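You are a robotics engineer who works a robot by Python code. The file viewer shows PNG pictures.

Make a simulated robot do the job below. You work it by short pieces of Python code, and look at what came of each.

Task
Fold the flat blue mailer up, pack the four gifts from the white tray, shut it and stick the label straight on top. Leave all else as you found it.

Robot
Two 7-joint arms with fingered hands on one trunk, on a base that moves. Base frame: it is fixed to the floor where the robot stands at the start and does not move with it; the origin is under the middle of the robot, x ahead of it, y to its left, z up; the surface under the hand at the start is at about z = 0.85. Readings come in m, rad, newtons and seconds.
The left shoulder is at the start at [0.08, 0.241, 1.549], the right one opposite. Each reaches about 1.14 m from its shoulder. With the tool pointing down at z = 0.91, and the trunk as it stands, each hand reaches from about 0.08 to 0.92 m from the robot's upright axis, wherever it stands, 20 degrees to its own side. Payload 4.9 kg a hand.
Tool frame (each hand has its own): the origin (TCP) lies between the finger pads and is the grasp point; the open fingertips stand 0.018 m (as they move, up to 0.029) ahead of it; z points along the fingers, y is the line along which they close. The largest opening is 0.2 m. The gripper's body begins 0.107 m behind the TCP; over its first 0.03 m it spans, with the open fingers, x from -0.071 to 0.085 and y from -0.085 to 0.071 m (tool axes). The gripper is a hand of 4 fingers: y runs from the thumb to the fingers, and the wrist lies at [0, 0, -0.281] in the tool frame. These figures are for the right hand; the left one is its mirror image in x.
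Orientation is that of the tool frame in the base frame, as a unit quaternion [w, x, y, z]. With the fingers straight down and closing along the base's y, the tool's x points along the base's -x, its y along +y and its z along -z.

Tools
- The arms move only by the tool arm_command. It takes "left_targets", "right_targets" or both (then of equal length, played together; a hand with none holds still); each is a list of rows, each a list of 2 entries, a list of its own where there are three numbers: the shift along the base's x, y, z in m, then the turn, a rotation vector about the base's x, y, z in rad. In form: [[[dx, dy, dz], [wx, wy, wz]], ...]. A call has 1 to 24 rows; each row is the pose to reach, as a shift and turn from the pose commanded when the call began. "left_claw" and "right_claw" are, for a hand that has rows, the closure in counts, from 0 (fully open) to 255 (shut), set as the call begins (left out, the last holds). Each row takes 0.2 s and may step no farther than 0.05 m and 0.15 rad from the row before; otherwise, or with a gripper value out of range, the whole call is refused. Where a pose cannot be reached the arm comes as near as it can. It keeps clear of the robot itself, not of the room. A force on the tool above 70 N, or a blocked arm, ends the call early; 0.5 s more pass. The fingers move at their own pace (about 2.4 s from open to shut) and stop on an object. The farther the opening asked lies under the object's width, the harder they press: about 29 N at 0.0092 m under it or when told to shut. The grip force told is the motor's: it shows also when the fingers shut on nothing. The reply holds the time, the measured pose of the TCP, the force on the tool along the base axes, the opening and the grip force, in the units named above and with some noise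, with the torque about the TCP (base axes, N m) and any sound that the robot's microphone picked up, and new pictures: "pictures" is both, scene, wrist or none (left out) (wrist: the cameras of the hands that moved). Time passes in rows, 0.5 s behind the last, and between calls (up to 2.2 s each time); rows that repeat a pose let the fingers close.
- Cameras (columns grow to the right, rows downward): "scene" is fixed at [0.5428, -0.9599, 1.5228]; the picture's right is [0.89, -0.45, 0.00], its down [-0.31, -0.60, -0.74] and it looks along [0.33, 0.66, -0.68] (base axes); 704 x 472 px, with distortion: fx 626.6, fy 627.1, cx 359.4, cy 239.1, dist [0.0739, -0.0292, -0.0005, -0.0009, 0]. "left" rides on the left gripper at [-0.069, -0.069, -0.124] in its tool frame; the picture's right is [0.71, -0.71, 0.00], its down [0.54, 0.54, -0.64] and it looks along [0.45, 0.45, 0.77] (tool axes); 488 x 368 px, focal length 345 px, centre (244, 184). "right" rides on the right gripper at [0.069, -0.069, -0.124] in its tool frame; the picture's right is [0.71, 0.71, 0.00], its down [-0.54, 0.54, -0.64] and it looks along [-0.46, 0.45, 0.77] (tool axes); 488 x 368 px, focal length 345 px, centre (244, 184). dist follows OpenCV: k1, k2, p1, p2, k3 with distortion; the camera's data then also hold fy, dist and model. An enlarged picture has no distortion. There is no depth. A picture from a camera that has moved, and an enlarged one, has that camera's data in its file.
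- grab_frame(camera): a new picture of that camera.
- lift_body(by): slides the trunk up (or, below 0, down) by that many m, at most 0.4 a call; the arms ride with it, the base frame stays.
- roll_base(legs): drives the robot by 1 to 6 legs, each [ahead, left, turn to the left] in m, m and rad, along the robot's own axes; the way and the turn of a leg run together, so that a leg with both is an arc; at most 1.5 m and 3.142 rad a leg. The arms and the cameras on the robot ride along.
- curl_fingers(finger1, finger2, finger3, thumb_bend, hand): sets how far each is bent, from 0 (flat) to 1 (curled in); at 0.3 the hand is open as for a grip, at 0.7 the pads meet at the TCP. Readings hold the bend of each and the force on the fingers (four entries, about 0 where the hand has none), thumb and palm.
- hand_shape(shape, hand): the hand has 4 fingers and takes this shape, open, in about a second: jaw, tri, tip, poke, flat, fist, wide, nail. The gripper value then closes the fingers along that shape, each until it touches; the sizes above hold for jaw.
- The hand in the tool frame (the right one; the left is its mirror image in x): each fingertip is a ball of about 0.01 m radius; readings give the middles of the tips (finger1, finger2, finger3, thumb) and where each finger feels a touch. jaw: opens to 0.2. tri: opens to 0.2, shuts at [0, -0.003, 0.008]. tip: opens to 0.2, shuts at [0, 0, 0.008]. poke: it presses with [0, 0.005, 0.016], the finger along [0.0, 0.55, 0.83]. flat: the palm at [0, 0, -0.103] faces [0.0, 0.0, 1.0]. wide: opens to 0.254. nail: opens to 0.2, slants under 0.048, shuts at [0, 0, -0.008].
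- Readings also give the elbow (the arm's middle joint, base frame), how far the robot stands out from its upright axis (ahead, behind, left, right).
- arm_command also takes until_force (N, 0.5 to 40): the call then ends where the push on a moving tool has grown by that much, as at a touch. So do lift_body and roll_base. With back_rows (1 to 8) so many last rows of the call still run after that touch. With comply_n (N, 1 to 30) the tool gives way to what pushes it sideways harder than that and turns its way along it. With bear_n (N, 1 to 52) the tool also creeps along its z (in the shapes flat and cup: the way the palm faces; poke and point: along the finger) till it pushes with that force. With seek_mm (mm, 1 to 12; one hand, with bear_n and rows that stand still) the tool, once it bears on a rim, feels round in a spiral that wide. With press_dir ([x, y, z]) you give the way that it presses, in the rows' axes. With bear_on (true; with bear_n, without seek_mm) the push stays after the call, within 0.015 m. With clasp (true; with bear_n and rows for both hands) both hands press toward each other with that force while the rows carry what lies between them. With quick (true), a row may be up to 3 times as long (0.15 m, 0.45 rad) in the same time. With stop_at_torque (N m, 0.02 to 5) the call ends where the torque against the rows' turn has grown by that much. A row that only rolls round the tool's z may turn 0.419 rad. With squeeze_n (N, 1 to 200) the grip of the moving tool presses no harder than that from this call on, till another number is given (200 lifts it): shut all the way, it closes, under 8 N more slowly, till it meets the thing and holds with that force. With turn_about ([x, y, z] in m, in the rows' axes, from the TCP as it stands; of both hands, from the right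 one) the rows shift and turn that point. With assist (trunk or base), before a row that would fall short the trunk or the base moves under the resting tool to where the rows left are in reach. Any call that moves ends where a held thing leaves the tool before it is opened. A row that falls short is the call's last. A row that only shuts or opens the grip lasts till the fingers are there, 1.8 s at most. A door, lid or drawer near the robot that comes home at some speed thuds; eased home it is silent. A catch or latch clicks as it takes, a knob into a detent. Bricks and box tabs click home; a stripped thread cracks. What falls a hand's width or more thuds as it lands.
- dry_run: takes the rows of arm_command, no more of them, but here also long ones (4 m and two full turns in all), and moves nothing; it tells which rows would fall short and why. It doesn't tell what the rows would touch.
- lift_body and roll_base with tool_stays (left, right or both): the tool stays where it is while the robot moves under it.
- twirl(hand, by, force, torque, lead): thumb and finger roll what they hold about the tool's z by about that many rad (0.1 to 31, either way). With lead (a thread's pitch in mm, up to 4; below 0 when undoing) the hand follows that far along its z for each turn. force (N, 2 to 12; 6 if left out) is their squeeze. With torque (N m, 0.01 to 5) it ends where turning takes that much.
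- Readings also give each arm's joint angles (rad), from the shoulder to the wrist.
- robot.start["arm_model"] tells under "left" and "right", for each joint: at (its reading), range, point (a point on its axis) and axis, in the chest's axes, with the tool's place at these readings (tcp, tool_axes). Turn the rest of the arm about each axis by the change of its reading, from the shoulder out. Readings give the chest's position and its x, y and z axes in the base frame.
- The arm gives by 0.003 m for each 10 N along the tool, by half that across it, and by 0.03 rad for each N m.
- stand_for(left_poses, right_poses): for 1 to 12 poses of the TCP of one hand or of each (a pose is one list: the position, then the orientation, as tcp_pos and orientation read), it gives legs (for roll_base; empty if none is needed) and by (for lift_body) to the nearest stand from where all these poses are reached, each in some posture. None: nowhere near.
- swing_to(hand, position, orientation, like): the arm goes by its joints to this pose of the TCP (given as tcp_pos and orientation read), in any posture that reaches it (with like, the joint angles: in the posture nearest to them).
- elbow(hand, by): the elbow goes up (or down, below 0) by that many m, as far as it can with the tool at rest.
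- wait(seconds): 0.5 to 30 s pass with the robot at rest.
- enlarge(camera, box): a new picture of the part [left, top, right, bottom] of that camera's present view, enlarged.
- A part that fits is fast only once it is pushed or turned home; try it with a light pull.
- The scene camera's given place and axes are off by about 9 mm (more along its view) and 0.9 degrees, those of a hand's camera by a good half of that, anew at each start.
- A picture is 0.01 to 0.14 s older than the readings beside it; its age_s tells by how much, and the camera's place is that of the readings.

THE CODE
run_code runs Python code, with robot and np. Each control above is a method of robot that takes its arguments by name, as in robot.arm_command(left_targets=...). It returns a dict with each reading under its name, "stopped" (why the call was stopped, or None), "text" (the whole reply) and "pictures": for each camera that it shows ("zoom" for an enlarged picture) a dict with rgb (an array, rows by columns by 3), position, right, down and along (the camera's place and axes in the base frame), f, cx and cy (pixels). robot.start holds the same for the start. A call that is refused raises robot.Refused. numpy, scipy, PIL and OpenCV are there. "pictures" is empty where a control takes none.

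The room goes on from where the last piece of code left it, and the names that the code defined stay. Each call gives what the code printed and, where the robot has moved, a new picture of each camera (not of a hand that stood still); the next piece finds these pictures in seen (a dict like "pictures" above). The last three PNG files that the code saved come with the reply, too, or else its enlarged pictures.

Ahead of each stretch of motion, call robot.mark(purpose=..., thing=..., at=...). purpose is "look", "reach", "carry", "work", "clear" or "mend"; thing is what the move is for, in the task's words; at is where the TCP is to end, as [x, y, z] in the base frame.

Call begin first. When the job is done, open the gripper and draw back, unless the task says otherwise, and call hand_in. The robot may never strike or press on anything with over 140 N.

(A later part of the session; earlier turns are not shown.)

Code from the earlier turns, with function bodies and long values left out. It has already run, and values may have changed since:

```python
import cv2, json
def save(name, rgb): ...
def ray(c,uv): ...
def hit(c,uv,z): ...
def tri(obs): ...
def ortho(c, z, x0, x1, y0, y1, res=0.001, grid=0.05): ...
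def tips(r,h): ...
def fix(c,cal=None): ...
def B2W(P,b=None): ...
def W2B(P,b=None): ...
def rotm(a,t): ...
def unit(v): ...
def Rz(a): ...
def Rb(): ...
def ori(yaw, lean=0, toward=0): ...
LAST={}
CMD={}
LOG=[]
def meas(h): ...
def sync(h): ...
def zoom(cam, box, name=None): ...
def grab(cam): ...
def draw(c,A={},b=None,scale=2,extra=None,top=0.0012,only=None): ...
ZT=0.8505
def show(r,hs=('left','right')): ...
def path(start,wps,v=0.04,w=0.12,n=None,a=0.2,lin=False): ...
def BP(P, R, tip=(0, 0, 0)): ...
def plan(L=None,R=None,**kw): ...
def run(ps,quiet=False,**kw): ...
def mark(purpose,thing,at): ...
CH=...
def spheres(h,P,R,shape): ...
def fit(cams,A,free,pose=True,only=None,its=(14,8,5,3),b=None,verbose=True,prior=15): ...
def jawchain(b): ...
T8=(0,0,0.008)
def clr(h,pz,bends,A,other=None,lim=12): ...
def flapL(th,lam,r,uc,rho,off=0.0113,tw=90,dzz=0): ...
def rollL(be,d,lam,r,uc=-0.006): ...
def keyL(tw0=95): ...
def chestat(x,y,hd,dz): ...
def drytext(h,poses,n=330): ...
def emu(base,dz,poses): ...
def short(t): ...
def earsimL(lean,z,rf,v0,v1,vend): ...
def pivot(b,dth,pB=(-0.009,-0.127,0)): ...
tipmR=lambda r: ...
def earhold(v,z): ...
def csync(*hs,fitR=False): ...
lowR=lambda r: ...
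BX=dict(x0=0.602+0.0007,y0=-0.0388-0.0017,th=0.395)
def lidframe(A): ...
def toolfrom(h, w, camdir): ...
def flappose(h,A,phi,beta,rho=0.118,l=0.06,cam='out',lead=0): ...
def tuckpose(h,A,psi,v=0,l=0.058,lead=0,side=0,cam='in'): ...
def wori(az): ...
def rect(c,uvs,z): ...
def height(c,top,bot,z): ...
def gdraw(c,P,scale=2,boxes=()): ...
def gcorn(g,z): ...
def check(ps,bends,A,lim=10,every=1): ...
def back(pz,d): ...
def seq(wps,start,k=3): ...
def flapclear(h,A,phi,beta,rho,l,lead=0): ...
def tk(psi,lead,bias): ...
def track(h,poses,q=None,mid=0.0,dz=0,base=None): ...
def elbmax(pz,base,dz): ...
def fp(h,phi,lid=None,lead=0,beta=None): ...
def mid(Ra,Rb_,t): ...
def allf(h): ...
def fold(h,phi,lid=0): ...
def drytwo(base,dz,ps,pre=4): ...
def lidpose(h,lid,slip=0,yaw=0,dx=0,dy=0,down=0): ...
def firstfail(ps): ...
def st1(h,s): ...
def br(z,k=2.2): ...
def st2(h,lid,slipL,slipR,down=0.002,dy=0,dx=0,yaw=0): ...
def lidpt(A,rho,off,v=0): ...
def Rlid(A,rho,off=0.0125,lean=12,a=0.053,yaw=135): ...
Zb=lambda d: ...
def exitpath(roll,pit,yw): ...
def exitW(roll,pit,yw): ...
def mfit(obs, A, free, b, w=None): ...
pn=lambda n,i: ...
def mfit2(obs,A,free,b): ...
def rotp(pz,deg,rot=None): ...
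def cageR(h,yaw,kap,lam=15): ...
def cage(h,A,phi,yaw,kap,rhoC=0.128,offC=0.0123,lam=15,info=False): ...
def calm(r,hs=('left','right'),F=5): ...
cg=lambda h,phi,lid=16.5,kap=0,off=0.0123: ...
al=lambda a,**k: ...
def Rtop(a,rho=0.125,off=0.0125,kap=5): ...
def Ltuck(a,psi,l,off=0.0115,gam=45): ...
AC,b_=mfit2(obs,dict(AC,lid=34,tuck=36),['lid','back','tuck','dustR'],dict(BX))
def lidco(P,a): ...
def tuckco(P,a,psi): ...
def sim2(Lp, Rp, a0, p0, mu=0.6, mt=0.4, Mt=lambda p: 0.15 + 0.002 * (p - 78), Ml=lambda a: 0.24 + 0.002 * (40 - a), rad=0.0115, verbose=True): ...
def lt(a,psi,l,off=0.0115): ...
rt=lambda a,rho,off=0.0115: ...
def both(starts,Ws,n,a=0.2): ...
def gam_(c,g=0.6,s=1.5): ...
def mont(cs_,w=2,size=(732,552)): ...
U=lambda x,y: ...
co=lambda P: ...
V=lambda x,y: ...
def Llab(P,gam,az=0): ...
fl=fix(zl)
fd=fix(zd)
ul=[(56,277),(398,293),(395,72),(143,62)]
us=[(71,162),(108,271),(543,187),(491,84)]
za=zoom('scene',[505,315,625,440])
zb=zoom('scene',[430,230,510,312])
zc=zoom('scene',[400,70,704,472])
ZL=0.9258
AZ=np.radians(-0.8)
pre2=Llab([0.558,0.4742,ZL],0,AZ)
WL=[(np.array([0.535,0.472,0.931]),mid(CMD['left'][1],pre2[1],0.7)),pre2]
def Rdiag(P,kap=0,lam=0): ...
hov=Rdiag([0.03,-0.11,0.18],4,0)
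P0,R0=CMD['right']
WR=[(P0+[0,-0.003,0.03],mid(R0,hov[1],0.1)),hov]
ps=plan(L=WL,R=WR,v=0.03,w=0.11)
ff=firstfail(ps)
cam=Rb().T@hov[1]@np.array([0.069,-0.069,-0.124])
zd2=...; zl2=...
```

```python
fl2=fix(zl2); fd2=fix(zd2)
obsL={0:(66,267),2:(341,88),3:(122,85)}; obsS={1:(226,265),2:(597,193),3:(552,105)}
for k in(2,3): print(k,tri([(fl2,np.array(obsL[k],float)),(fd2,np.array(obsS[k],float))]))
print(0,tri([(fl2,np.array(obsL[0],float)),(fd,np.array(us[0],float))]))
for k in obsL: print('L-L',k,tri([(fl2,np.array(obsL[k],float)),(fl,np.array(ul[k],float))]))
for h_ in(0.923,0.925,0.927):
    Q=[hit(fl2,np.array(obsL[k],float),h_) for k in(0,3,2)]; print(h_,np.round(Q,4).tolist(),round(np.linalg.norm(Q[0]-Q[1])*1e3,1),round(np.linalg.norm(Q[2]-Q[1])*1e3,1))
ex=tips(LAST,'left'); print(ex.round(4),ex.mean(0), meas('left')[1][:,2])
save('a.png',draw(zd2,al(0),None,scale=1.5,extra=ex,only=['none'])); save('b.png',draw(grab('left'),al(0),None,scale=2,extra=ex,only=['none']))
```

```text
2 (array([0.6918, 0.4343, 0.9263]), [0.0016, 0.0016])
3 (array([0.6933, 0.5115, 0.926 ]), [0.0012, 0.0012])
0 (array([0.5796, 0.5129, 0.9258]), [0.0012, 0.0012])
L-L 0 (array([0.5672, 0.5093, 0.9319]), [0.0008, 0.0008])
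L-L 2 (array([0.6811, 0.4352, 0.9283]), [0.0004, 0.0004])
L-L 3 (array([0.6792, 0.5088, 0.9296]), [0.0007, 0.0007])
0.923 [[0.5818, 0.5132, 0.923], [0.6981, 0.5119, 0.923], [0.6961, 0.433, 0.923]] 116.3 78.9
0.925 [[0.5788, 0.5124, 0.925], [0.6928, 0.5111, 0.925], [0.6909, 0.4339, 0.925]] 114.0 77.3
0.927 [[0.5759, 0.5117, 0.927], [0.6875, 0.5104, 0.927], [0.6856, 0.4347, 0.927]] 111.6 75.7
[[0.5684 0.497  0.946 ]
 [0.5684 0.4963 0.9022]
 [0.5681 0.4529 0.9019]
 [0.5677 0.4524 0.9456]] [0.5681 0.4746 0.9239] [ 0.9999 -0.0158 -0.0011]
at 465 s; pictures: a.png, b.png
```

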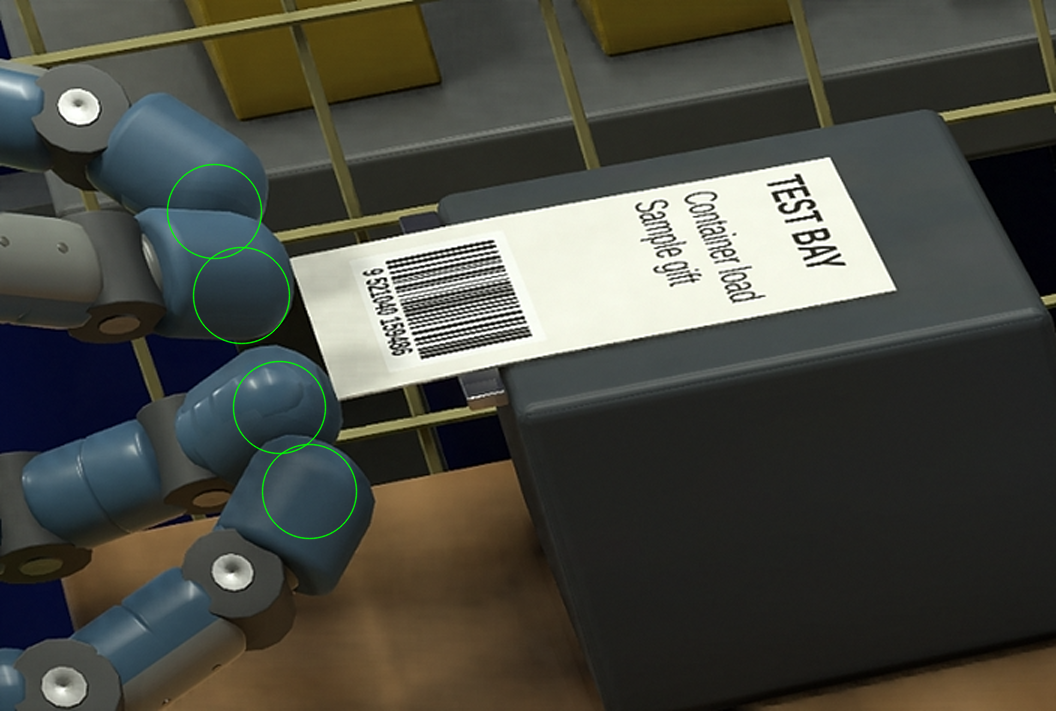

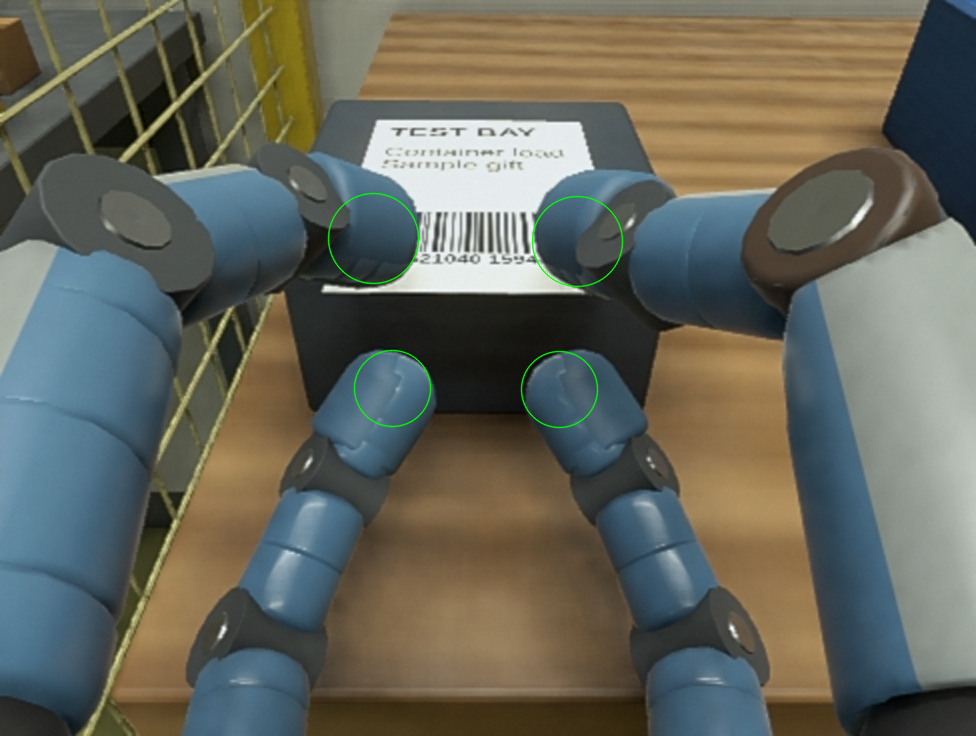

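```python
P0,R0=CMD['left']; g=(P0+[0.0195,-0.0004,0.0022],R0)
mark('reach','label',g[0])
r=run(plan(L=[g],n=3))
if calm(r,('left',),F=3):
    r=run({'left':[g]*3},left_claw=255,squeeze_n=10)
    print(r.get('left_touch'),r['left_gripper_force'],r['left_moment'])
zd2=zoom('scene',[30,15,135,85],'b.png')
```

```text
t 466.2 stopped None | sound: []
  left tcpB [-257.   348.1   76.4] F_B [-1.3  0.9  0.7] w 0.0422 bend [0.61, 0.62, 0.61, 0.62] ff [0.0, 0.1, 0.0, 0.1, 0.0, 0.0]
    tipsB [[-252.2, 371.4, 98.5], [-252.1, 370.7, 54.7], [-245.4, 327.8, 54.3], [-245.7, 327.3, 98.1]] q [-0.76, -0.7, 0.69, 1.43, 0.47, 0.64, 2.41] elb [-0.0125, 0.4522, 1.2037]
    left off by [ 1.2 -0.  -1.1] mm 0.005 rad
t 468.3 stopped None | sound: []
  left tcpB [-258.4  348.5   77.1] F_B [-1.4 -2.6  0.8] w 0.0 bend [0.69, 0.69, 0.69, 0.7] ff [7.9, 12.1, 12.9, 0.1, 13.4, 0.0]
    tipsB [[-252.1, 358.3, 85.0], [-250.4, 357.9, 69.1], [-248.3, 342.5, 70.2], [-248.3, 342.9, 84.0]] q [-0.76, -0.7, 0.69, 1.43, 0.47, 0.64, 2.41] elb [-0.0163, 0.4482, 1.2045]
    left off by [-0.2  0.4 -0.4] mm 0.005 rad
[[-0.0059, 0.0016, 0.0072], [-0.0009, 0.0056, 0.0098], [0.0052, -0.001, 0.0086], [0.0034, -0.0053, 0.0092]] 8.3 [-0.05, 0.02, -0.1]
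at 468 s; pictures: scene, left, b.png
```

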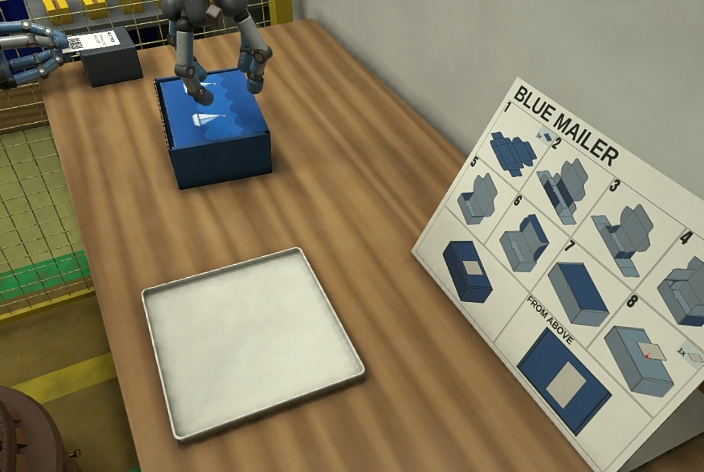

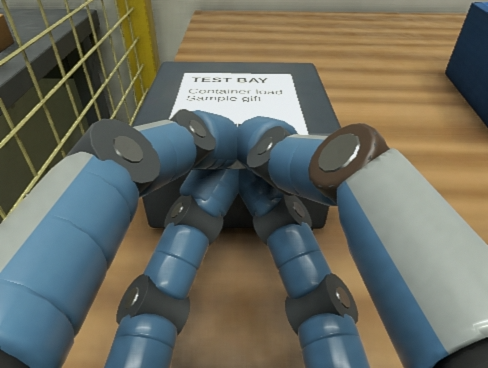

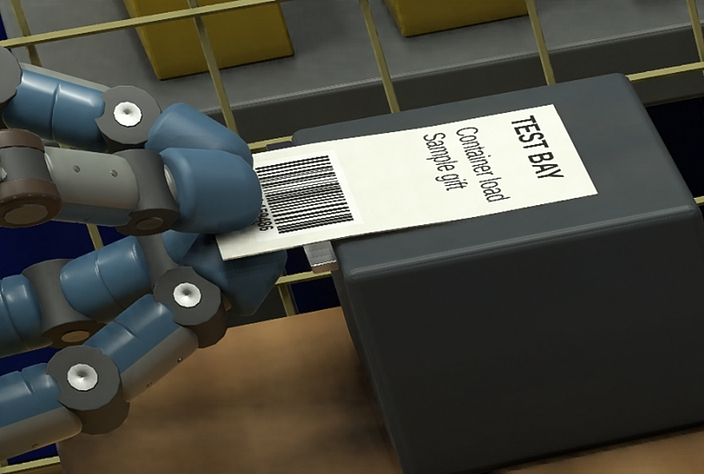

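```python
P0,R0=CMD['left']
W=[(P0+[-0.001,0,0.012],R0),(P0+[-0.006,0,0.035],R0)]
mark('carry','label',W[-1][0])
r=run(plan(L=W,n=6),until_force=9)
print(r.get('left_touch'),r['left_gripper_force'],r['left_moment'])
zd2=zoom('scene',[30,0,150,90],'b.png')
```

```text
t 470.2 stopped None | sound: []
  left tcpB [-262.6  348.   112.5] F_B [ 0.  -1.5 -0.2] w 0.0003 bend [0.69, 0.69, 0.69, 0.7] ff [6.3, 9.2, 11.5, 0.1, 9.8, 0.1]
    tipsB [[-256.2, 357.8, 120.4], [-254.6, 357.4, 104.5], [-252.3, 341.0, 104.8], [-252.1, 341.2, 120.4]] q [-0.7, -0.74, 0.67, 1.56, 0.49, 0.57, 2.39] elb [-0.0409, 0.4536, 1.214]
    left off by [1.6 0.9 0. ] mm 0.005 rad
[[-0.0052, 0.0019, 0.0075], [-0.0001, 0.0056, 0.0085], [0.006, -0.0004, 0.0087], [0.003, -0.0054, 0.0088]] 6.9 [0.03, 0.0, 0.0]
at 470 s; pictures: scene, left, b.png
```

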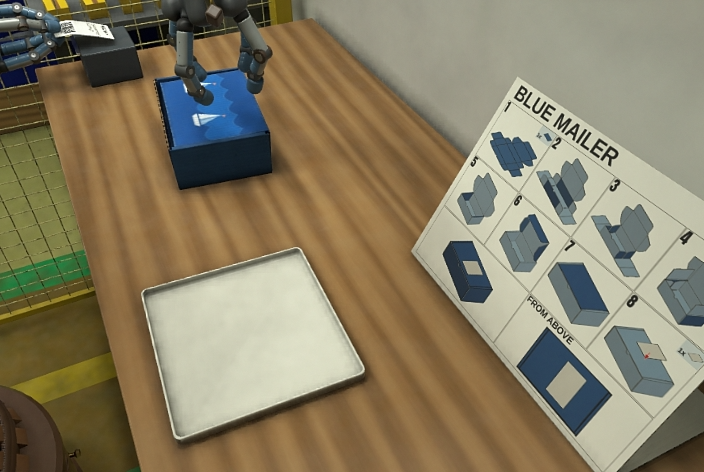

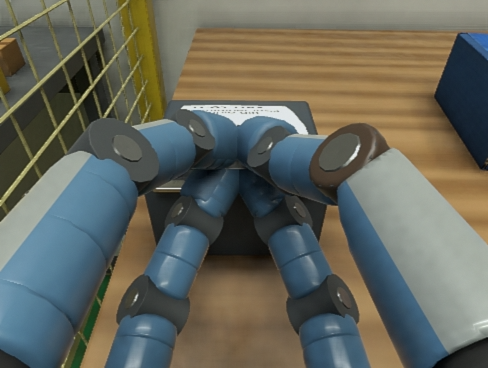

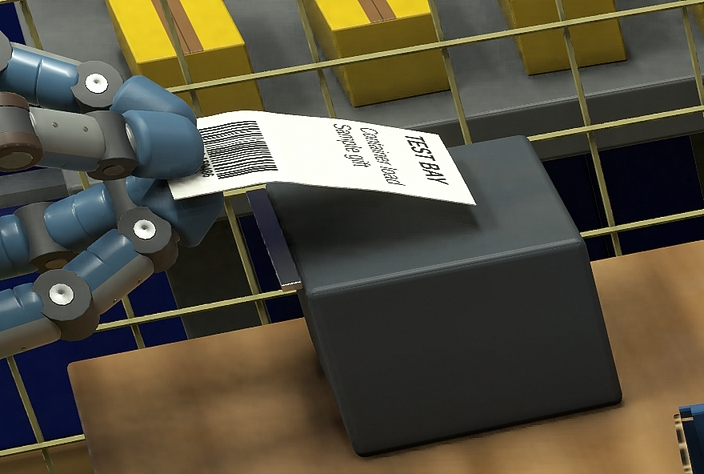

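```python
zd3=zoom('scene',[52,10,122,57],'a.png'); zl3=zoom('left',[150,70,340,213],'b.png')
cr=grab('right'); z2=zoom('scene',[140,50,300,200]); cl=grab('left')
A3,b3=fit([z2,cr,cl],al(-1.5,tuck=88),['back'],b=dict(BX),its=(8,6,4))
save('c.png',np.hstack([cv2.resize(draw(z2,A3,b3,scale=1.5),(1056,711)),cv2.resize(draw(cr,A3,b3,scale=2),(943,711))]))
```

```text
fit {'x0': 0.7786, 'y0': 0.0874, 'th': -0.1711} {'back': 86.1} n 295 med 1.07 mm
at 470 s; pictures: a.png, b.png, c.png
```

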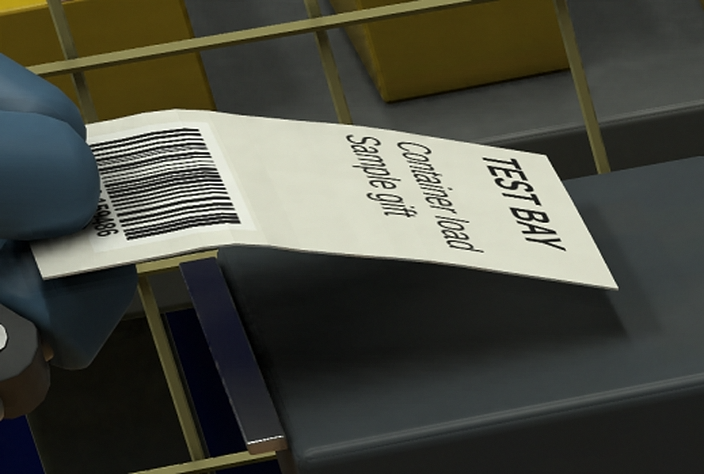

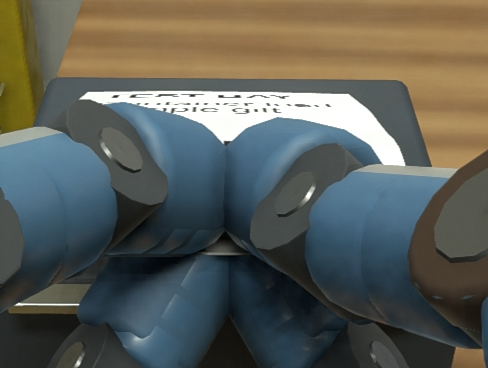

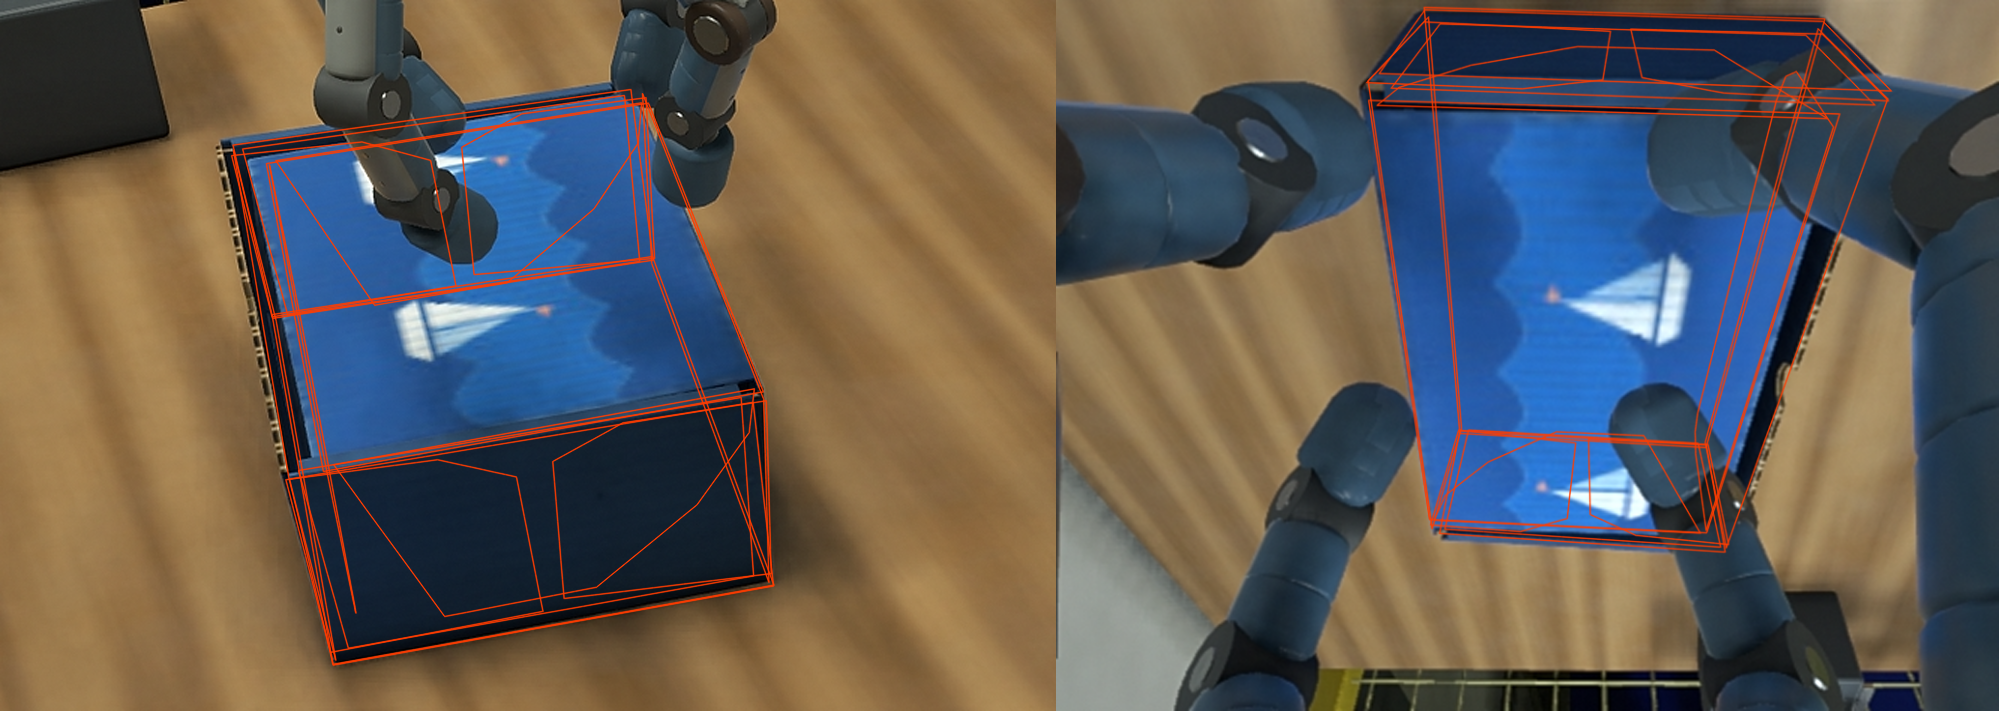

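```python
f3=fix(zd3); fl3=fix(zl3); PL,RL=meas('left')
def hity(c,uv,y):
    r_=ray(c,np.array(uv,float)); p=np.asarray(c['position']); return p+r_*(y-p[1])/r_[1]
eR=[hity(f3,p,y) for p,y in zip([(43,278),(237,243),(433,262),(618,288)],[0.4375,0.437,0.4365,0.436])]
print('right edge rel TCP',[((p-PL)*1e3).round(1).tolist() for p in eR],[round(np.linalg.norm(eR[i+1]-eR[i])*1e3,1) for i in range(3)])
for a,b in[((618,288),(349,93)),((546,155),(83,91))]:
    P,e=tri([(f3,np.array(a,float)),(fl3,np.array(b,float))]); print(((P-PL)*1e3).round(1),e)
o1=ortho(fix(z2),ZT+0.082,0.66,0.90,-0.07,0.25,0.0004,0.02); o2=ortho(fix(cr),ZT+0.082,0.66,0.90,-0.07,0.25,0.0004,0.02)
save('a.png',np.vstack([o1,o2]) if o1.shape[0]<o1.shape[1] else np.hstack([o1,o2]))
```

```text
right edge rel TCP [[1.8, -36.9, 0.4], [39.9, -37.4, 0.3], [76.1, -37.9, -10.9], [111.0, -38.4, -23.6]] [np.float64(38.1), np.float64(38.0), np.float64(37.1)]
[110.2 -37.9 -25.5] [0.0019, 0.0019]
[110.5  39.5 -25.3] [0.0016, 0.0016]
at 470 s; pictures: a.png
```

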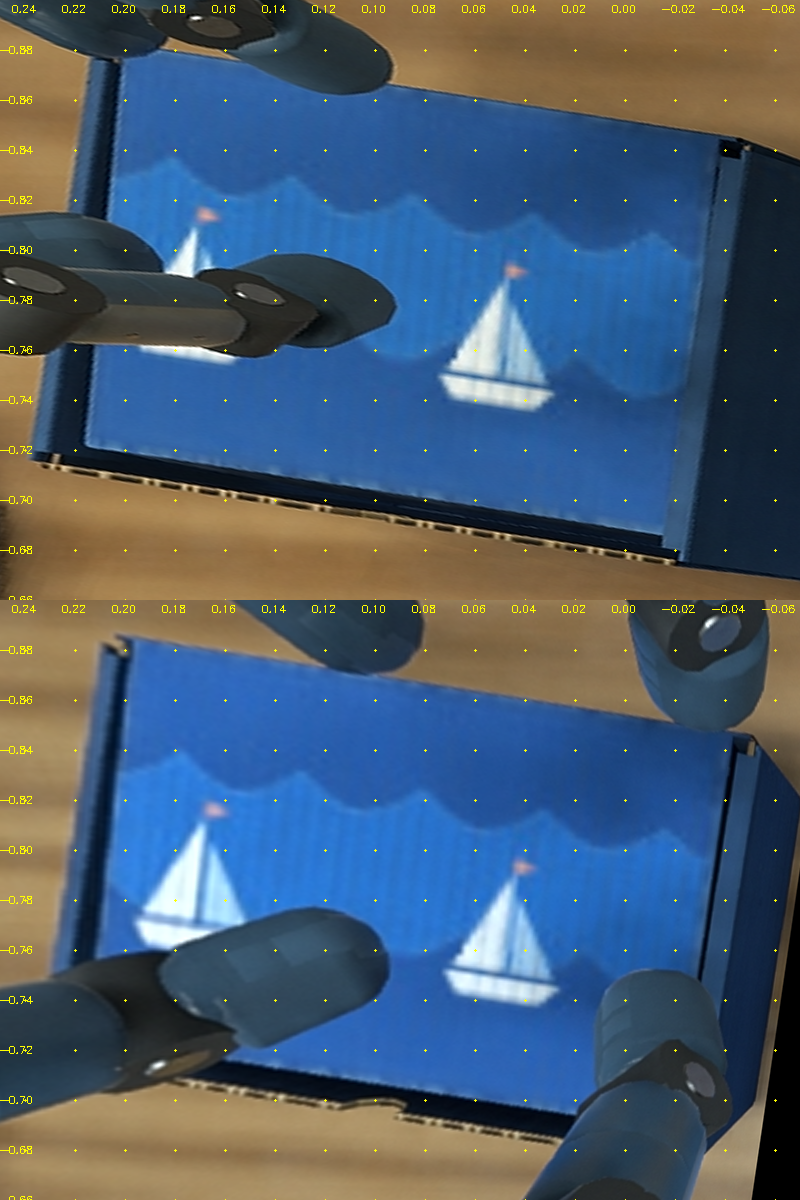

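```python
BX.update(x0=0.777,y0=0.0925,th=-0.155); AC['back']=86.3; A0=al(-1.2,tuck=88)
ZLID=lambda u:0.0835-0.021*(0.087-u)
VL=-0.018; UF=0.065
def lshape(th,F):
    # label hanging from the pinch with an upward force F (in segment weights) at its far edge: angles below horizontal
    a=np.radians([th,th,th])
    for _ in range(60):
        c2,c3=np.cos(a[1]),np.cos(a[2]); M2=(19-38*F)*c3; M1=M2+(57-38*F)*c2
        a=0.5*a+0.5*np.radians([th,th+M1/4.3,th+(M1+M2)/4.3])
    Ls=np.array([0.0399,0.038,0.038]); return np.degrees(a),(Ls*np.cos(a)).sum(),(Ls*np.sin(a)).sum()
def Lplace(th,F,up=0.0,du=0):
    a,dx,dz=lshape(th,F); g_=np.radians(th)
    return BP(np.array([UF-dx+du,VL-0.001,ZLID(UF)+dz+up]),toolfrom('left',np.array([-np.cos(g_),0,np.sin(g_)]),np.array([np.sin(g_),0,np.cos(g_)])))
for th,F in[(0,0),(20,0),(27,0.8),(34,1.6),(40,2.4),(40,2.6)]:
    a,dx,dz=lshape(th,F); p=Lplace(th,F); print(th,F,a.round(1),round(dx*1e3,1),round(dz*1e3,1),clr('left',p,[0.69]*4,A0,lim=16))
RP=0.254*(1-215/255)/2+0.01
def Rpair(u,up=0.0,kap=6,v=VL,r_=RP):
    R=rotm([0,-1,0],np.radians(kap))@Rz(np.radians(45))@ori(90)
    tipc=np.array([0,0,0.008])+R.T@(rotm([0,-1,0],np.radians(kap))@np.array([-r_/np.sqrt(2),0,0]))
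    return BP(np.array([u,v,ZLID(u)+0.001+0.0115+up]),R,tipc)
pL=Lplace(40,2.45)
for kap in(3,6,10,14):
    p=Rpair(0.048,0,kap); pre_=Rpair(0.058,0.05,kap)
    ps=plan(R=[pre_,p],v=0.02)
    print(kap,firstfail(ps),clr('right',p,[0.62]*4,A0,other=('left',pL,[0.69]*4),lim=10))
P0,R0=CMD['left']; hv=Lplace(20,0,0.012)
WL=[(P0+[0.005,-0.03,0.04],mid(R0,hv[1],0.1)),(np.array([0.66,0.28,1.05]),mid(R0,hv[1],0.6)),(hv[0]+[-0.003,0.04,0.02],mid(R0,hv[1],0.95)),hv]
pl_=path(CMD['left'],WL,v=0.04); pl2=path(hv,[Lplace(20,0),Lplace(27,0.8),Lplace(34,1.6),pL],v=0.008,w=0.06)
print(len(pl_),len(pl2),firstfail({'left':pl_[::2]+pl2}))
```

```text
0 0 [ 0.  16.8 20.9] 111.8 24.6 ['f2.1-front -11', 'f2.1-lid -13', 'f3.1-tuck -9']
20 0 [20.  34.4 37.9] 98.8 58.5 []
27 0.8 [27.  30.  27.7] 102.1 54.8 []
34 1.6 [34.  23.8 14.4] 104.7 47.1 []
40 2.4 [40.  15.6 -1.2] 105.2 35.0 ['f3.1-front 16', 'f2.1-lid 14', 'f2.1-tuck 15']
40 2.6 [40.  12.1 -6.4] 105.5 29.3 ['f3.1-front 10', 'f2.1-lid 8', 'f2.1-tuck 9']
3 {'r': (7, 'the arm is stretched')} ['f3.2-back 4', 'f1.2-lid 3', 'hands f1.0-f4.1 31']
6 {'r': (10, 'the arm is stretched')} ['f3.2-back 6', 'f1.2-lid 3', 'hands f1.0-f4.1 28']
10 {} ['f3.2-back 9', 'f1.2-lid 3', 'hands f1.0-f4.1 25']
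14 {} ['f1.2-lid 3', 'hands f1.0-f4.1 21']
15 10 {}
at 470 s; pictures: scene
```

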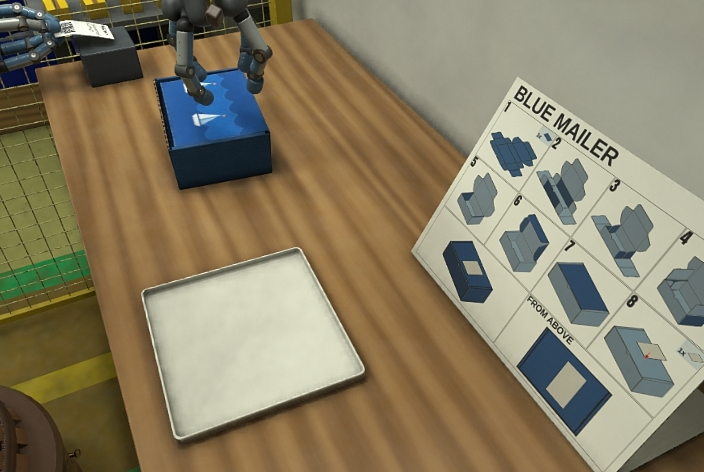

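```python
KP=12; wait_=Rpair(0.056,0.06,KP)
pr_=path(CMD['right'],[wait_],n=len(pl_))
ps={'left':pl_,'right':pr_}; ff=firstfail(ps); print(ff)
bad=False
for i in range(len(pl_)):
    o=[s for s in clr('left',pl_[i],[0.69]*4,A0,other=('right',pr_[i],[min(0.62,0.53+0.03*i)]*4),lim=15) if int(s.split()[-1])<(30 if 'hands' in s else 15)]
    P,R=pl_[i]; th=np.degrees(np.arcsin(-R[2,2])); a,dx,dz=lshape(th,0); e=P+dx*unit(R[:,2]*[1,1,0])-[0,0,dz]
    print(i,o,'far edge',e.round(3))
    if any(int(s.split()[-1])<6 for s in o): bad=True
if not ff and not bad:
    mark('carry','label',pL[0])
    r=run(ps,right_claw=215)
    z2=zoom('scene',[140,50,280,160],'a.png')
```

```text
{}
0 ['f2.1-disp -12'] far edge [0.683 0.469 0.944]
1 ['f2.1-disp 1'] far edge [0.685 0.457 0.96 ]
2 [] far edge [0.689 0.435 0.977]
3 [] far edge [0.699 0.403 0.989]
4 [] far edge [0.715 0.369 0.998]
5 [] far edge [0.734 0.332 1.004]
6 [] far edge [0.753 0.295 1.006]
7 [] far edge [0.77  0.259 1.003]
8 [] far edge [0.789 0.223 0.999]
9 [] far edge [0.808 0.188 0.991]
10 [] far edge [0.824 0.152 0.982]
11 [] far edge [0.835 0.117 0.971]
12 [] far edge [0.838 0.087 0.96 ]
13 [] far edge [0.838 0.07  0.949]
14 [] far edge [0.838 0.064 0.946]
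at 470 s; pictures: scene
```

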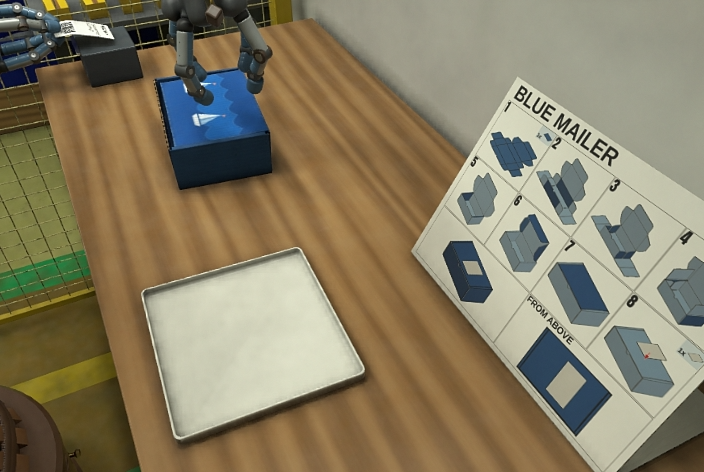

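```python
for i in range(4):
    X,rad,N=spheres('left',*pl_[i],[0.69]*4); d=np.linalg.norm(np.maximum(0,np.maximum(np.array([0.599,0.415,0.85])-X,X-np.array([0.725,0.53,0.927]))),axis=1)-rad; print(i,round(d.min()*1e3))
mark('carry','label',pL[0])
r=run(ps,right_claw=215)
z2=zoom('scene',[140,50,280,160],'a.png')
```

```text
0 28
1 38
2 52
3 61
t 473.8 stopped None | sound: []
  left tcpB [-33.2 -18.7 152.6] F_B [ 0.4 -0.5  0.4] w 0.0008 bend [0.69, 0.7, 0.69, 0.7] ff [6.8, 10.0, 13.5, 0.0, 10.7, 0.0]
    tipsB [[-22.5, -10.1, 157.4], [-28.3, -10.4, 142.8], [-26.9, -25.6, 142.6], [-21.7, -27.0, 156.8]] q [0.12, -0.22, -0.24, 1.83, -0.26, -0.41, 2.57] elb [0.0742, 0.2211, 1.1242]
  right tcpB [ 75.7 -18.7 166. ] F_B [ 0.4 -0.6  0.2] w 0.0389 bend [0.62, 0.62, 0.62, 0.62] ff [0.0, 0.1, 0.1, 0.0, 0.0, 0.0]
    tipsB [[56.4, -39.8, 152.6], [56.7, 2.5, 153.3], [98.5, 1.8, 163.2], [97.2, -38.9, 162.5]] q [-0.15, 1.31, -1.81, 0.79, -1.79, 1.1, 1.88] elb [0.4994, -0.197, 1.4384]
    left off by [ 0.6  0.3 -0.9] mm 0.006 rad
    right off by [ 0.7 -0.7 -1.6] mm 0.016 rad
at 474 s; pictures: scene, right, left, a.png
```

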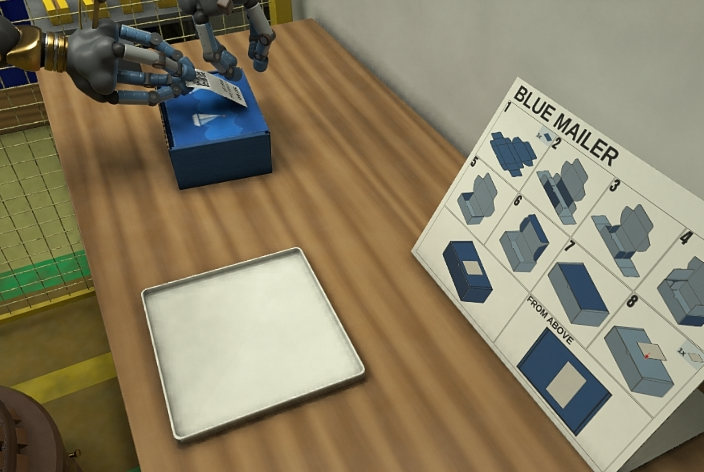

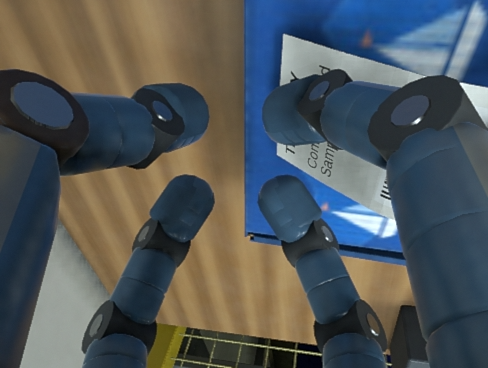

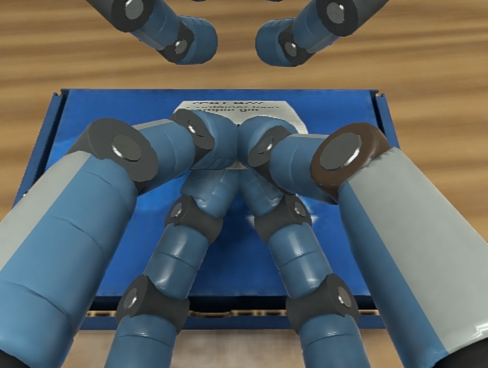

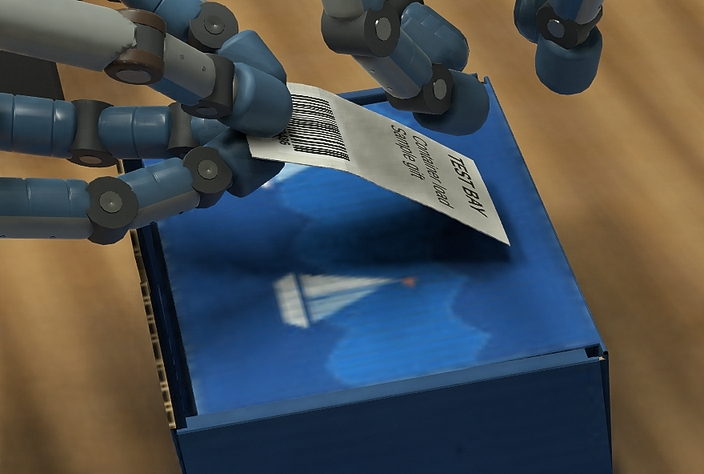

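```python
zr=zoom('right',[200,10,440,250],'a.png'); zl4=zoom('left',[40,60,400,160],'b.png'); print(zr['rgb'].shape,zl4['rgb'].shape)
zs=zoom('scene',[180,60,280,140],'c.png')
```

```text
(368, 488, 3) (368, 488, 3)
at 474 s; pictures: a.png, b.png, c.png
```

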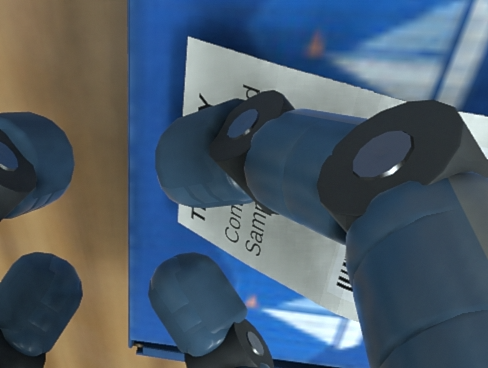

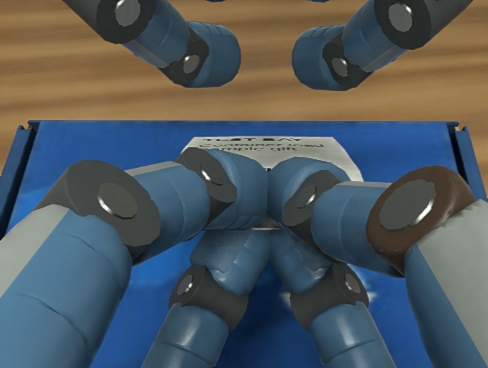

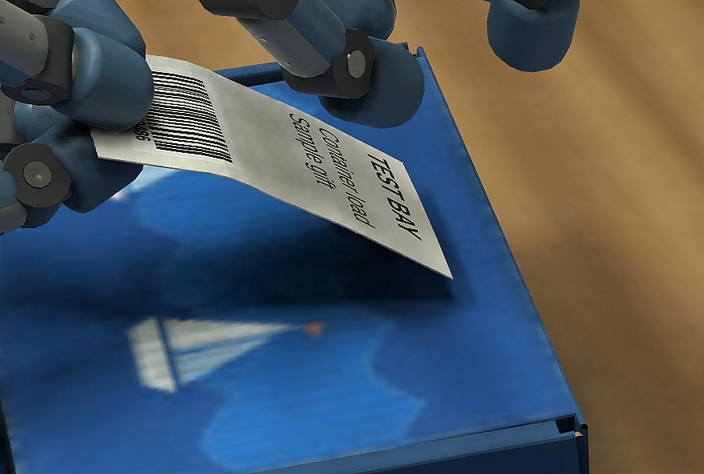

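```python
fr,fl4,fs=fix(zr),fix(zl4),fix(zs); a_=lambda *p:np.array(p,float)
cR_=[(fr,a_(188,37)),(fl4,a_(333,137)),(fs,a_(452,279))]; cL_=[(fr,a_(178,222)),(fl4,a_(193,137)),(fs,a_(402,162))]
for o in(cR_,cL_):
    P,e=tri(o); print((W2B(P)*1e3).round(1),e)
zE=np.mean([tri(o)[0][2] for o in(cR_,cL_)])
for i,(nm,be) in enumerate([('right',[(129,2),(131,341)]),('left',[(446,123),(39,121)]),('scene',[(586,424),(422,50)])]):
    c=cR_[i][0]; E=[W2B(hit(c,o[i][1],zE)) for o in(cR_,cL_)]; B=[W2B(hit(c,a_(*p),ZT+0.083)) for p in be]
    an=lambda X:np.degrees(np.arctan2(-(X[1]-X[0])[0],(X[1]-X[0])[1]))
    print(nm,'label',(np.array(E)*1e3).round(1).tolist(),round(an(E),2),'lid',(np.array(B)*1e3).round(1).tolist(),round(an(B),2))
print('near edge',[(W2B(tri([(fs,a_(98,158))]+[(fs,a_(98,158))])[0]) if 0 else None)])
```

```text
[ 64.9 -54.1  94.7] [0.0018, 0.0019, 0.0011]
[63.9 22.4 95.3] [0.0017, 0.0019, 0.0013]
right label [[66.7, -53.9, 95.0], [65.6, 22.8, 95.0]] 0.78 lid [[89.5, -60.8, 83.0], [88.9, 118.7, 83.0]] 0.21
left label [[62.3, -54.5, 95.0], [61.8, 21.5, 95.0]] 0.36 lid [[84.9, -124.4, 83.0], [84.8, 115.3, 83.0]] 0.01
scene label [[64.6, -52.5, 95.0], [63.7, 25.7, 95.0]] 0.62 lid [[88.3, -127.1, 83.0], [87.5, 125.2, 83.0]] 0.19
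near edge [None]
at 474 s; pictures: none, as the robot has not moved
```

```python
Cc=B2W(np.array([0.008,VL,0.083])); Mz=Rz(np.radians(-0.45))
yw=lambda p:(Cc+Mz@(p[0]-Cc),Mz@p[1])
WL=[yw(Lplace(*x)) for x in[(21,0.0),(27,0.8),(34,1.6),(40,2.45)]]
WR=[Rpair(0.055,0.052,KP,v=-0.0165),Rpair(0.053,0.042,KP,v=-0.0165),Rpair(0.051,0.028,KP,v=-0.0165),Rpair(0.049,0.012,KP,v=-0.0165)]
ps=both(CMD,{'left':WL,'right':WR},9)
ff=firstfail(ps); print(ff)
if not ff:
    mark('carry','label',WL[-1][0])
    r=run(ps)
    zs=zoom('scene',[170,55,280,140],'a.png')
```

```text
{}
t 476.7 stopped None | sound: []
  left tcpB [-39.4 -18.1 114.8] F_B [-0.5  0.1  0.2] w 0.0006 bend [0.69, 0.7, 0.69, 0.7] ff [6.6, 10.5, 13.4, 0.0, 10.6, 0.1]
    tipsB [[-28.1, -9.6, 116.6], [-36.9, -10.9, 103.8], [-36.9, -25.1, 103.2], [-27.2, -26.5, 114.8]] q [0.09, -0.12, -0.23, 1.86, -0.12, -0.87, 2.48] elb [0.1168, 0.2218, 1.1196]
  right tcpB [ 68.5 -16.6 119.3] F_B [-0.3 -0.1  0. ] w 0.0389 bend [0.62, 0.62, 0.62, 0.62] ff [0.0, 0.0, 0.0, 0.1, 0.0, 0.0]
    tipsB [[49.2, -37.7, 105.9], [49.5, 4.6, 106.6], [91.3, 3.9, 116.5], [90.0, -36.8, 115.8]] q [-0.2, 1.24, -1.82, 0.68, -1.8, 1.04, 1.85] elb [0.4839, -0.1742, 1.4128]
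    left off by [ 0.9  0.5 -1.8] mm 0.003 rad
    right off by [ 0.5 -0.1 -0.1] mm 0.016 rad
at 477 s; pictures: scene, right, left, a.png
```

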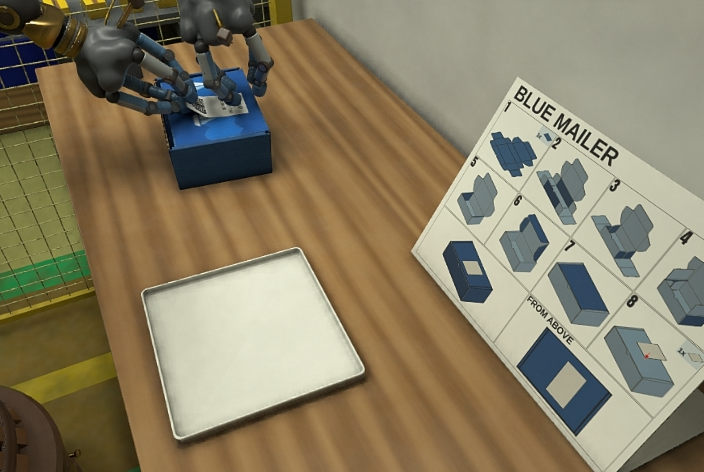

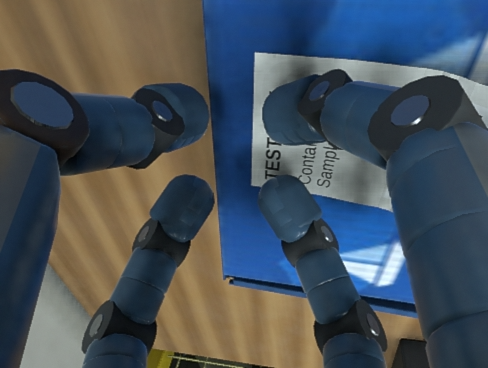

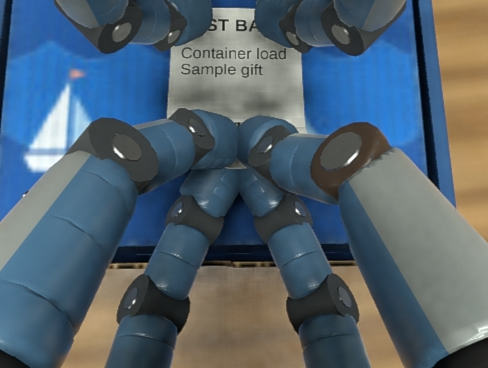

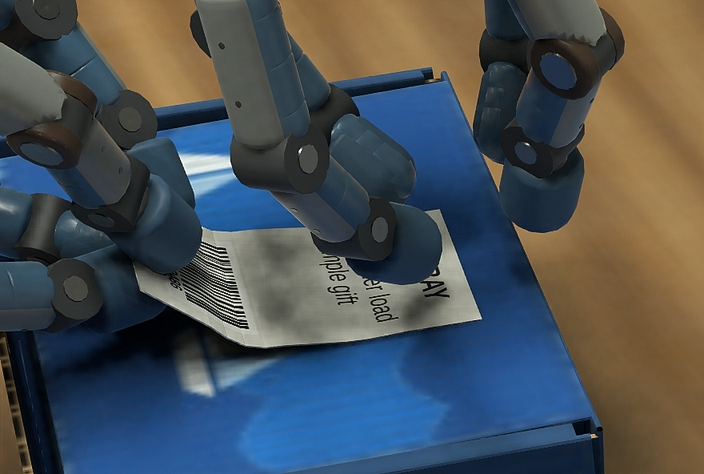

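```python
fr=fix(grab('right')); fs=fix(zs); res=[]
for nm,c,le,be in[('right',fr,[(255,52),(252,185)],[(203,1),(223,276)]),('scene',fs,[(482,319),(440,209)],[(600,427),(446,74)])]:
    E=[W2B(hit(c,a_(*p),ZT+0.0835)) for p in le]; B=[W2B(hit(c,a_(*p),ZT+0.083)) for p in be]
    print(nm,(np.array(E)*1e3).round(1).tolist(),round(an(E),2),'lid',(np.array(B)*1e3).round(1).tolist(),round(an(B),2)); res.append(an(E)-an(B))
if abs(np.mean(res))<1.5:
    p=Rpair(0.048,-0.008,KP,v=-0.0165)
    mark('work','label',Rpair(0.048,0,KP,v=-0.0165)[0])
    r=run(plan(R=[p],v=0.004),until_force=7)
    print(r.get('right_touch')); show(r,('left',))
    zs=zoom('scene',[170,55,280,140],'a.png')
```

```text
right [[67.0, -54.8, 83.5], [67.4, 22.8, 83.5]] -0.34 lid [[89.3, -74.1, 83.0], [89.6, 121.8, 83.0]] -0.09
scene [[66.2, -51.2, 83.5], [66.9, 25.9, 83.5]] -0.53 lid [[88.3, -127.1, 83.0], [87.7, 125.6, 83.0]] 0.13
t 478.7 stopped stopped in row 7 (right hand): the force on the tool changed by as much as was asked; the commanded pose now lies on the row's line, as far along as the tool got | sound: []
  right tcpB [ 67.9 -17.2 106.9] F_B [ 1.1 -0.4  2.4] w 0.039 bend [0.62, 0.62, 0.62, 0.62] ff [1.1, 1.5, 0.0, 0.1, 0.1, 0.1]
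    tipsB [[49.6, -37.8, 94.4], [50.3, 3.4, 94.2], [90.7, 3.3, 104.0], [89.4, -37.4, 103.4]] q [-0.22, 1.22, -1.81, 0.63, -1.79, 1.02, 1.82] elb [0.4815, -0.1649, 1.4036]
    right off by [ 0.8 -0.7  7.5] mm 0.014 rad
[[0.0274, 0.0064, 0.0186], [0.0068, 0.027, 0.0187], None, None]
t 478.7 stopped stopped in row 7 (right hand): the force on the tool changed by as much as was asked; the commanded pose now lies on the row's line, as far along as the tool got | sound: []
  left tcpB [-39.2 -18.  114.8] F_B [0.1 0.3 0.3] w 0.0005 bend [0.69, 0.7, 0.69, 0.7] ff [6.2, 10.5, 13.2, 0.0, 11.5, 0.1]
    tipsB [[-27.9, -9.5, 116.6], [-37.3, -11.0, 103.6], [-36.7, -25.5, 103.6], [-27.0, -26.4, 114.9]] q [0.09, -0.12, -0.23, 1.85, -0.12, -0.87, 2.48] elb [0.1182, 0.2203, 1.1172]
at 479 s; pictures: scene, right, a.png
```

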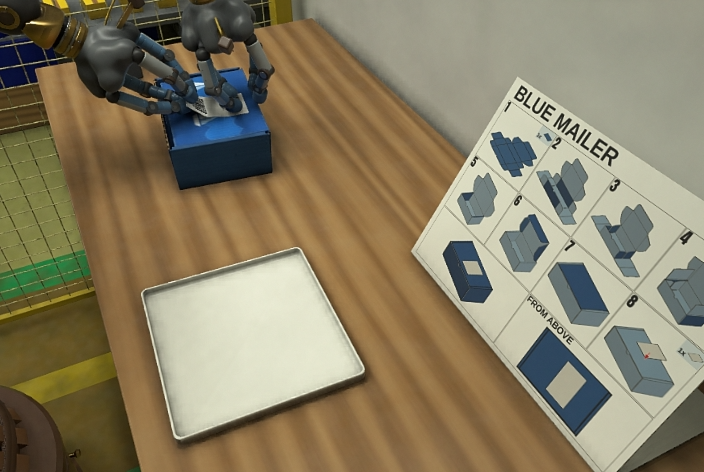

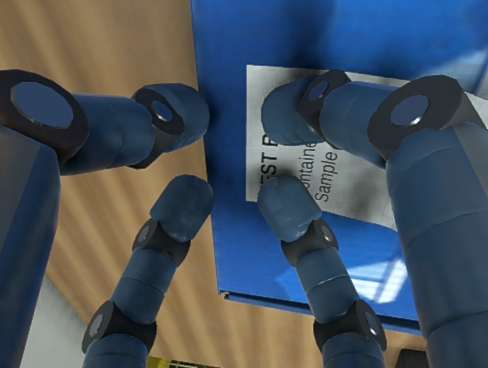

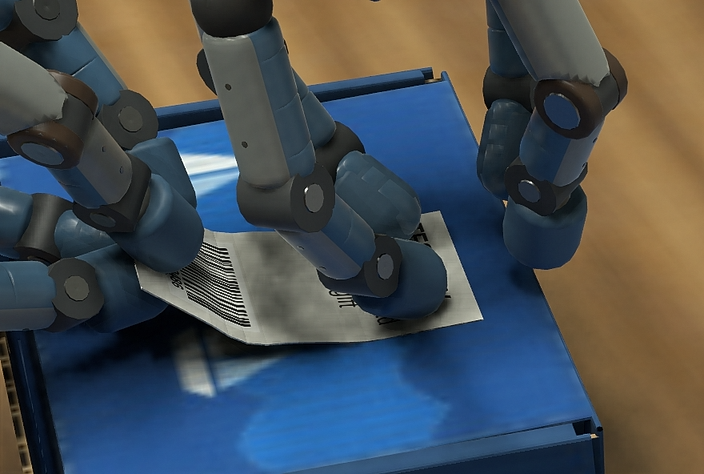

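```python
sync('right'); csync('right')
print((CMD['right'][0]-meas('right')[0])*1e3)
P0,R0=CMD['left']; zt=R0[:,2]
restL=(np.array([0.63,0.27,1.08]),R0)
WL=[(P0-0.022*zt,R0),(P0-0.045*zt+[0,0.008,0.004],R0),(P0-0.07*zt+[0,0.07,0.025],R0),restL]
pl_=[CMD['left']]*2+path(CMD['left'],WL,v=[0.012,0.018,0.035,0.04])
PRm,RRc=meas('right')[0],CMD['right'][1]; dn=(np.array([CMD['right'][0][0],CMD['right'][0][1],PRm[2]-0.0038]),RRc)
pr_=path(CMD['right'],[dn],n=2); pr_=pr_+[dn]*(len(pl_)-2)
ps={'left':pl_,'right':pr_}; ff=firstfail(ps); print(len(pl_),ff)
for i in range(0,7): print(i,clr('left',pl_[i],[0.65]*4,A0,other=('right',dn,[0.62]*4),lim=12))
if not ff:
    mark('clear','label',restL[0])
    r=run(ps,left_claw=229)
    print(r.get('right_touch'))
    zs=zoom('scene',[160,55,280,145],'a.png')
```

```text
[-0.7645  0.747  -1.4966]
14 {}
0 ['f3.1-front 9', 'f2.2-lid 9', 'f3.1-tuck 9', 'hands f4.1-f1.0 17']
1 ['f3.1-front 9', 'f2.2-lid 9', 'f3.1-tuck 9', 'hands f4.1-f1.0 17']
2 ['f3.1-front 10', 'f2.2-lid 10', 'f2.1-tuck 11', 'hands f4.1-f1.0 18']
3 ['f3.1-front 12', 'hands f4.1-f1.0 22']
4 ['hands f4.1-f1.0 30']
5 ['hands f4.1-f1.0 40']
6 ['hands f4.1-body 49']
t 482.0 stopped None | sound: []
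  left tcpB [-173.3  154.5  227.5] F_B [0.6 0.3 0.6] w 0.0253 bend [0.65, 0.65, 0.65, 0.65] ff [0.1, 0.0, 0.7, 0.0, 0.1, 0.0]
    tipsB [[-157.1, 169.8, 234.2], [-177.5, 170.3, 210.0], [-176.3, 138.6, 211.3], [-156.6, 137.6, 235.3]] q [0.23, -0.32, 0.12, 2.31, 0.35, -1.16, 1.99] elb [0.0278, 0.2264, 1.1304]
  right tcpB [ 67.1 -16.4 106.5] F_B [-1.1  0.4  6.4] w 0.0389 bend [0.62, 0.62, 0.62, 0.62] ff [4.0, 2.9, 0.0, 0.0, 0.0, 0.0]
    tipsB [[48.9, -37.1, 94.1], [49.4, 4.1, 93.7], [89.9, 4.1, 103.5], [88.7, -36.6, 103.0]] q [-0.23, 1.22, -1.81, 0.62, -1.79, 1.02, 1.82] elb [0.4784, -0.1611, 1.405]
    left off by [-0.7  1.8 -2. ] mm 0.005 rad
    right off by [0.1 0.2 3.4] mm 0.006 rad
[[0.0261, 0.0058, 0.0192], [0.006, 0.026, 0.0188], None, None]
at 482 s; pictures: scene, left, a.png
```

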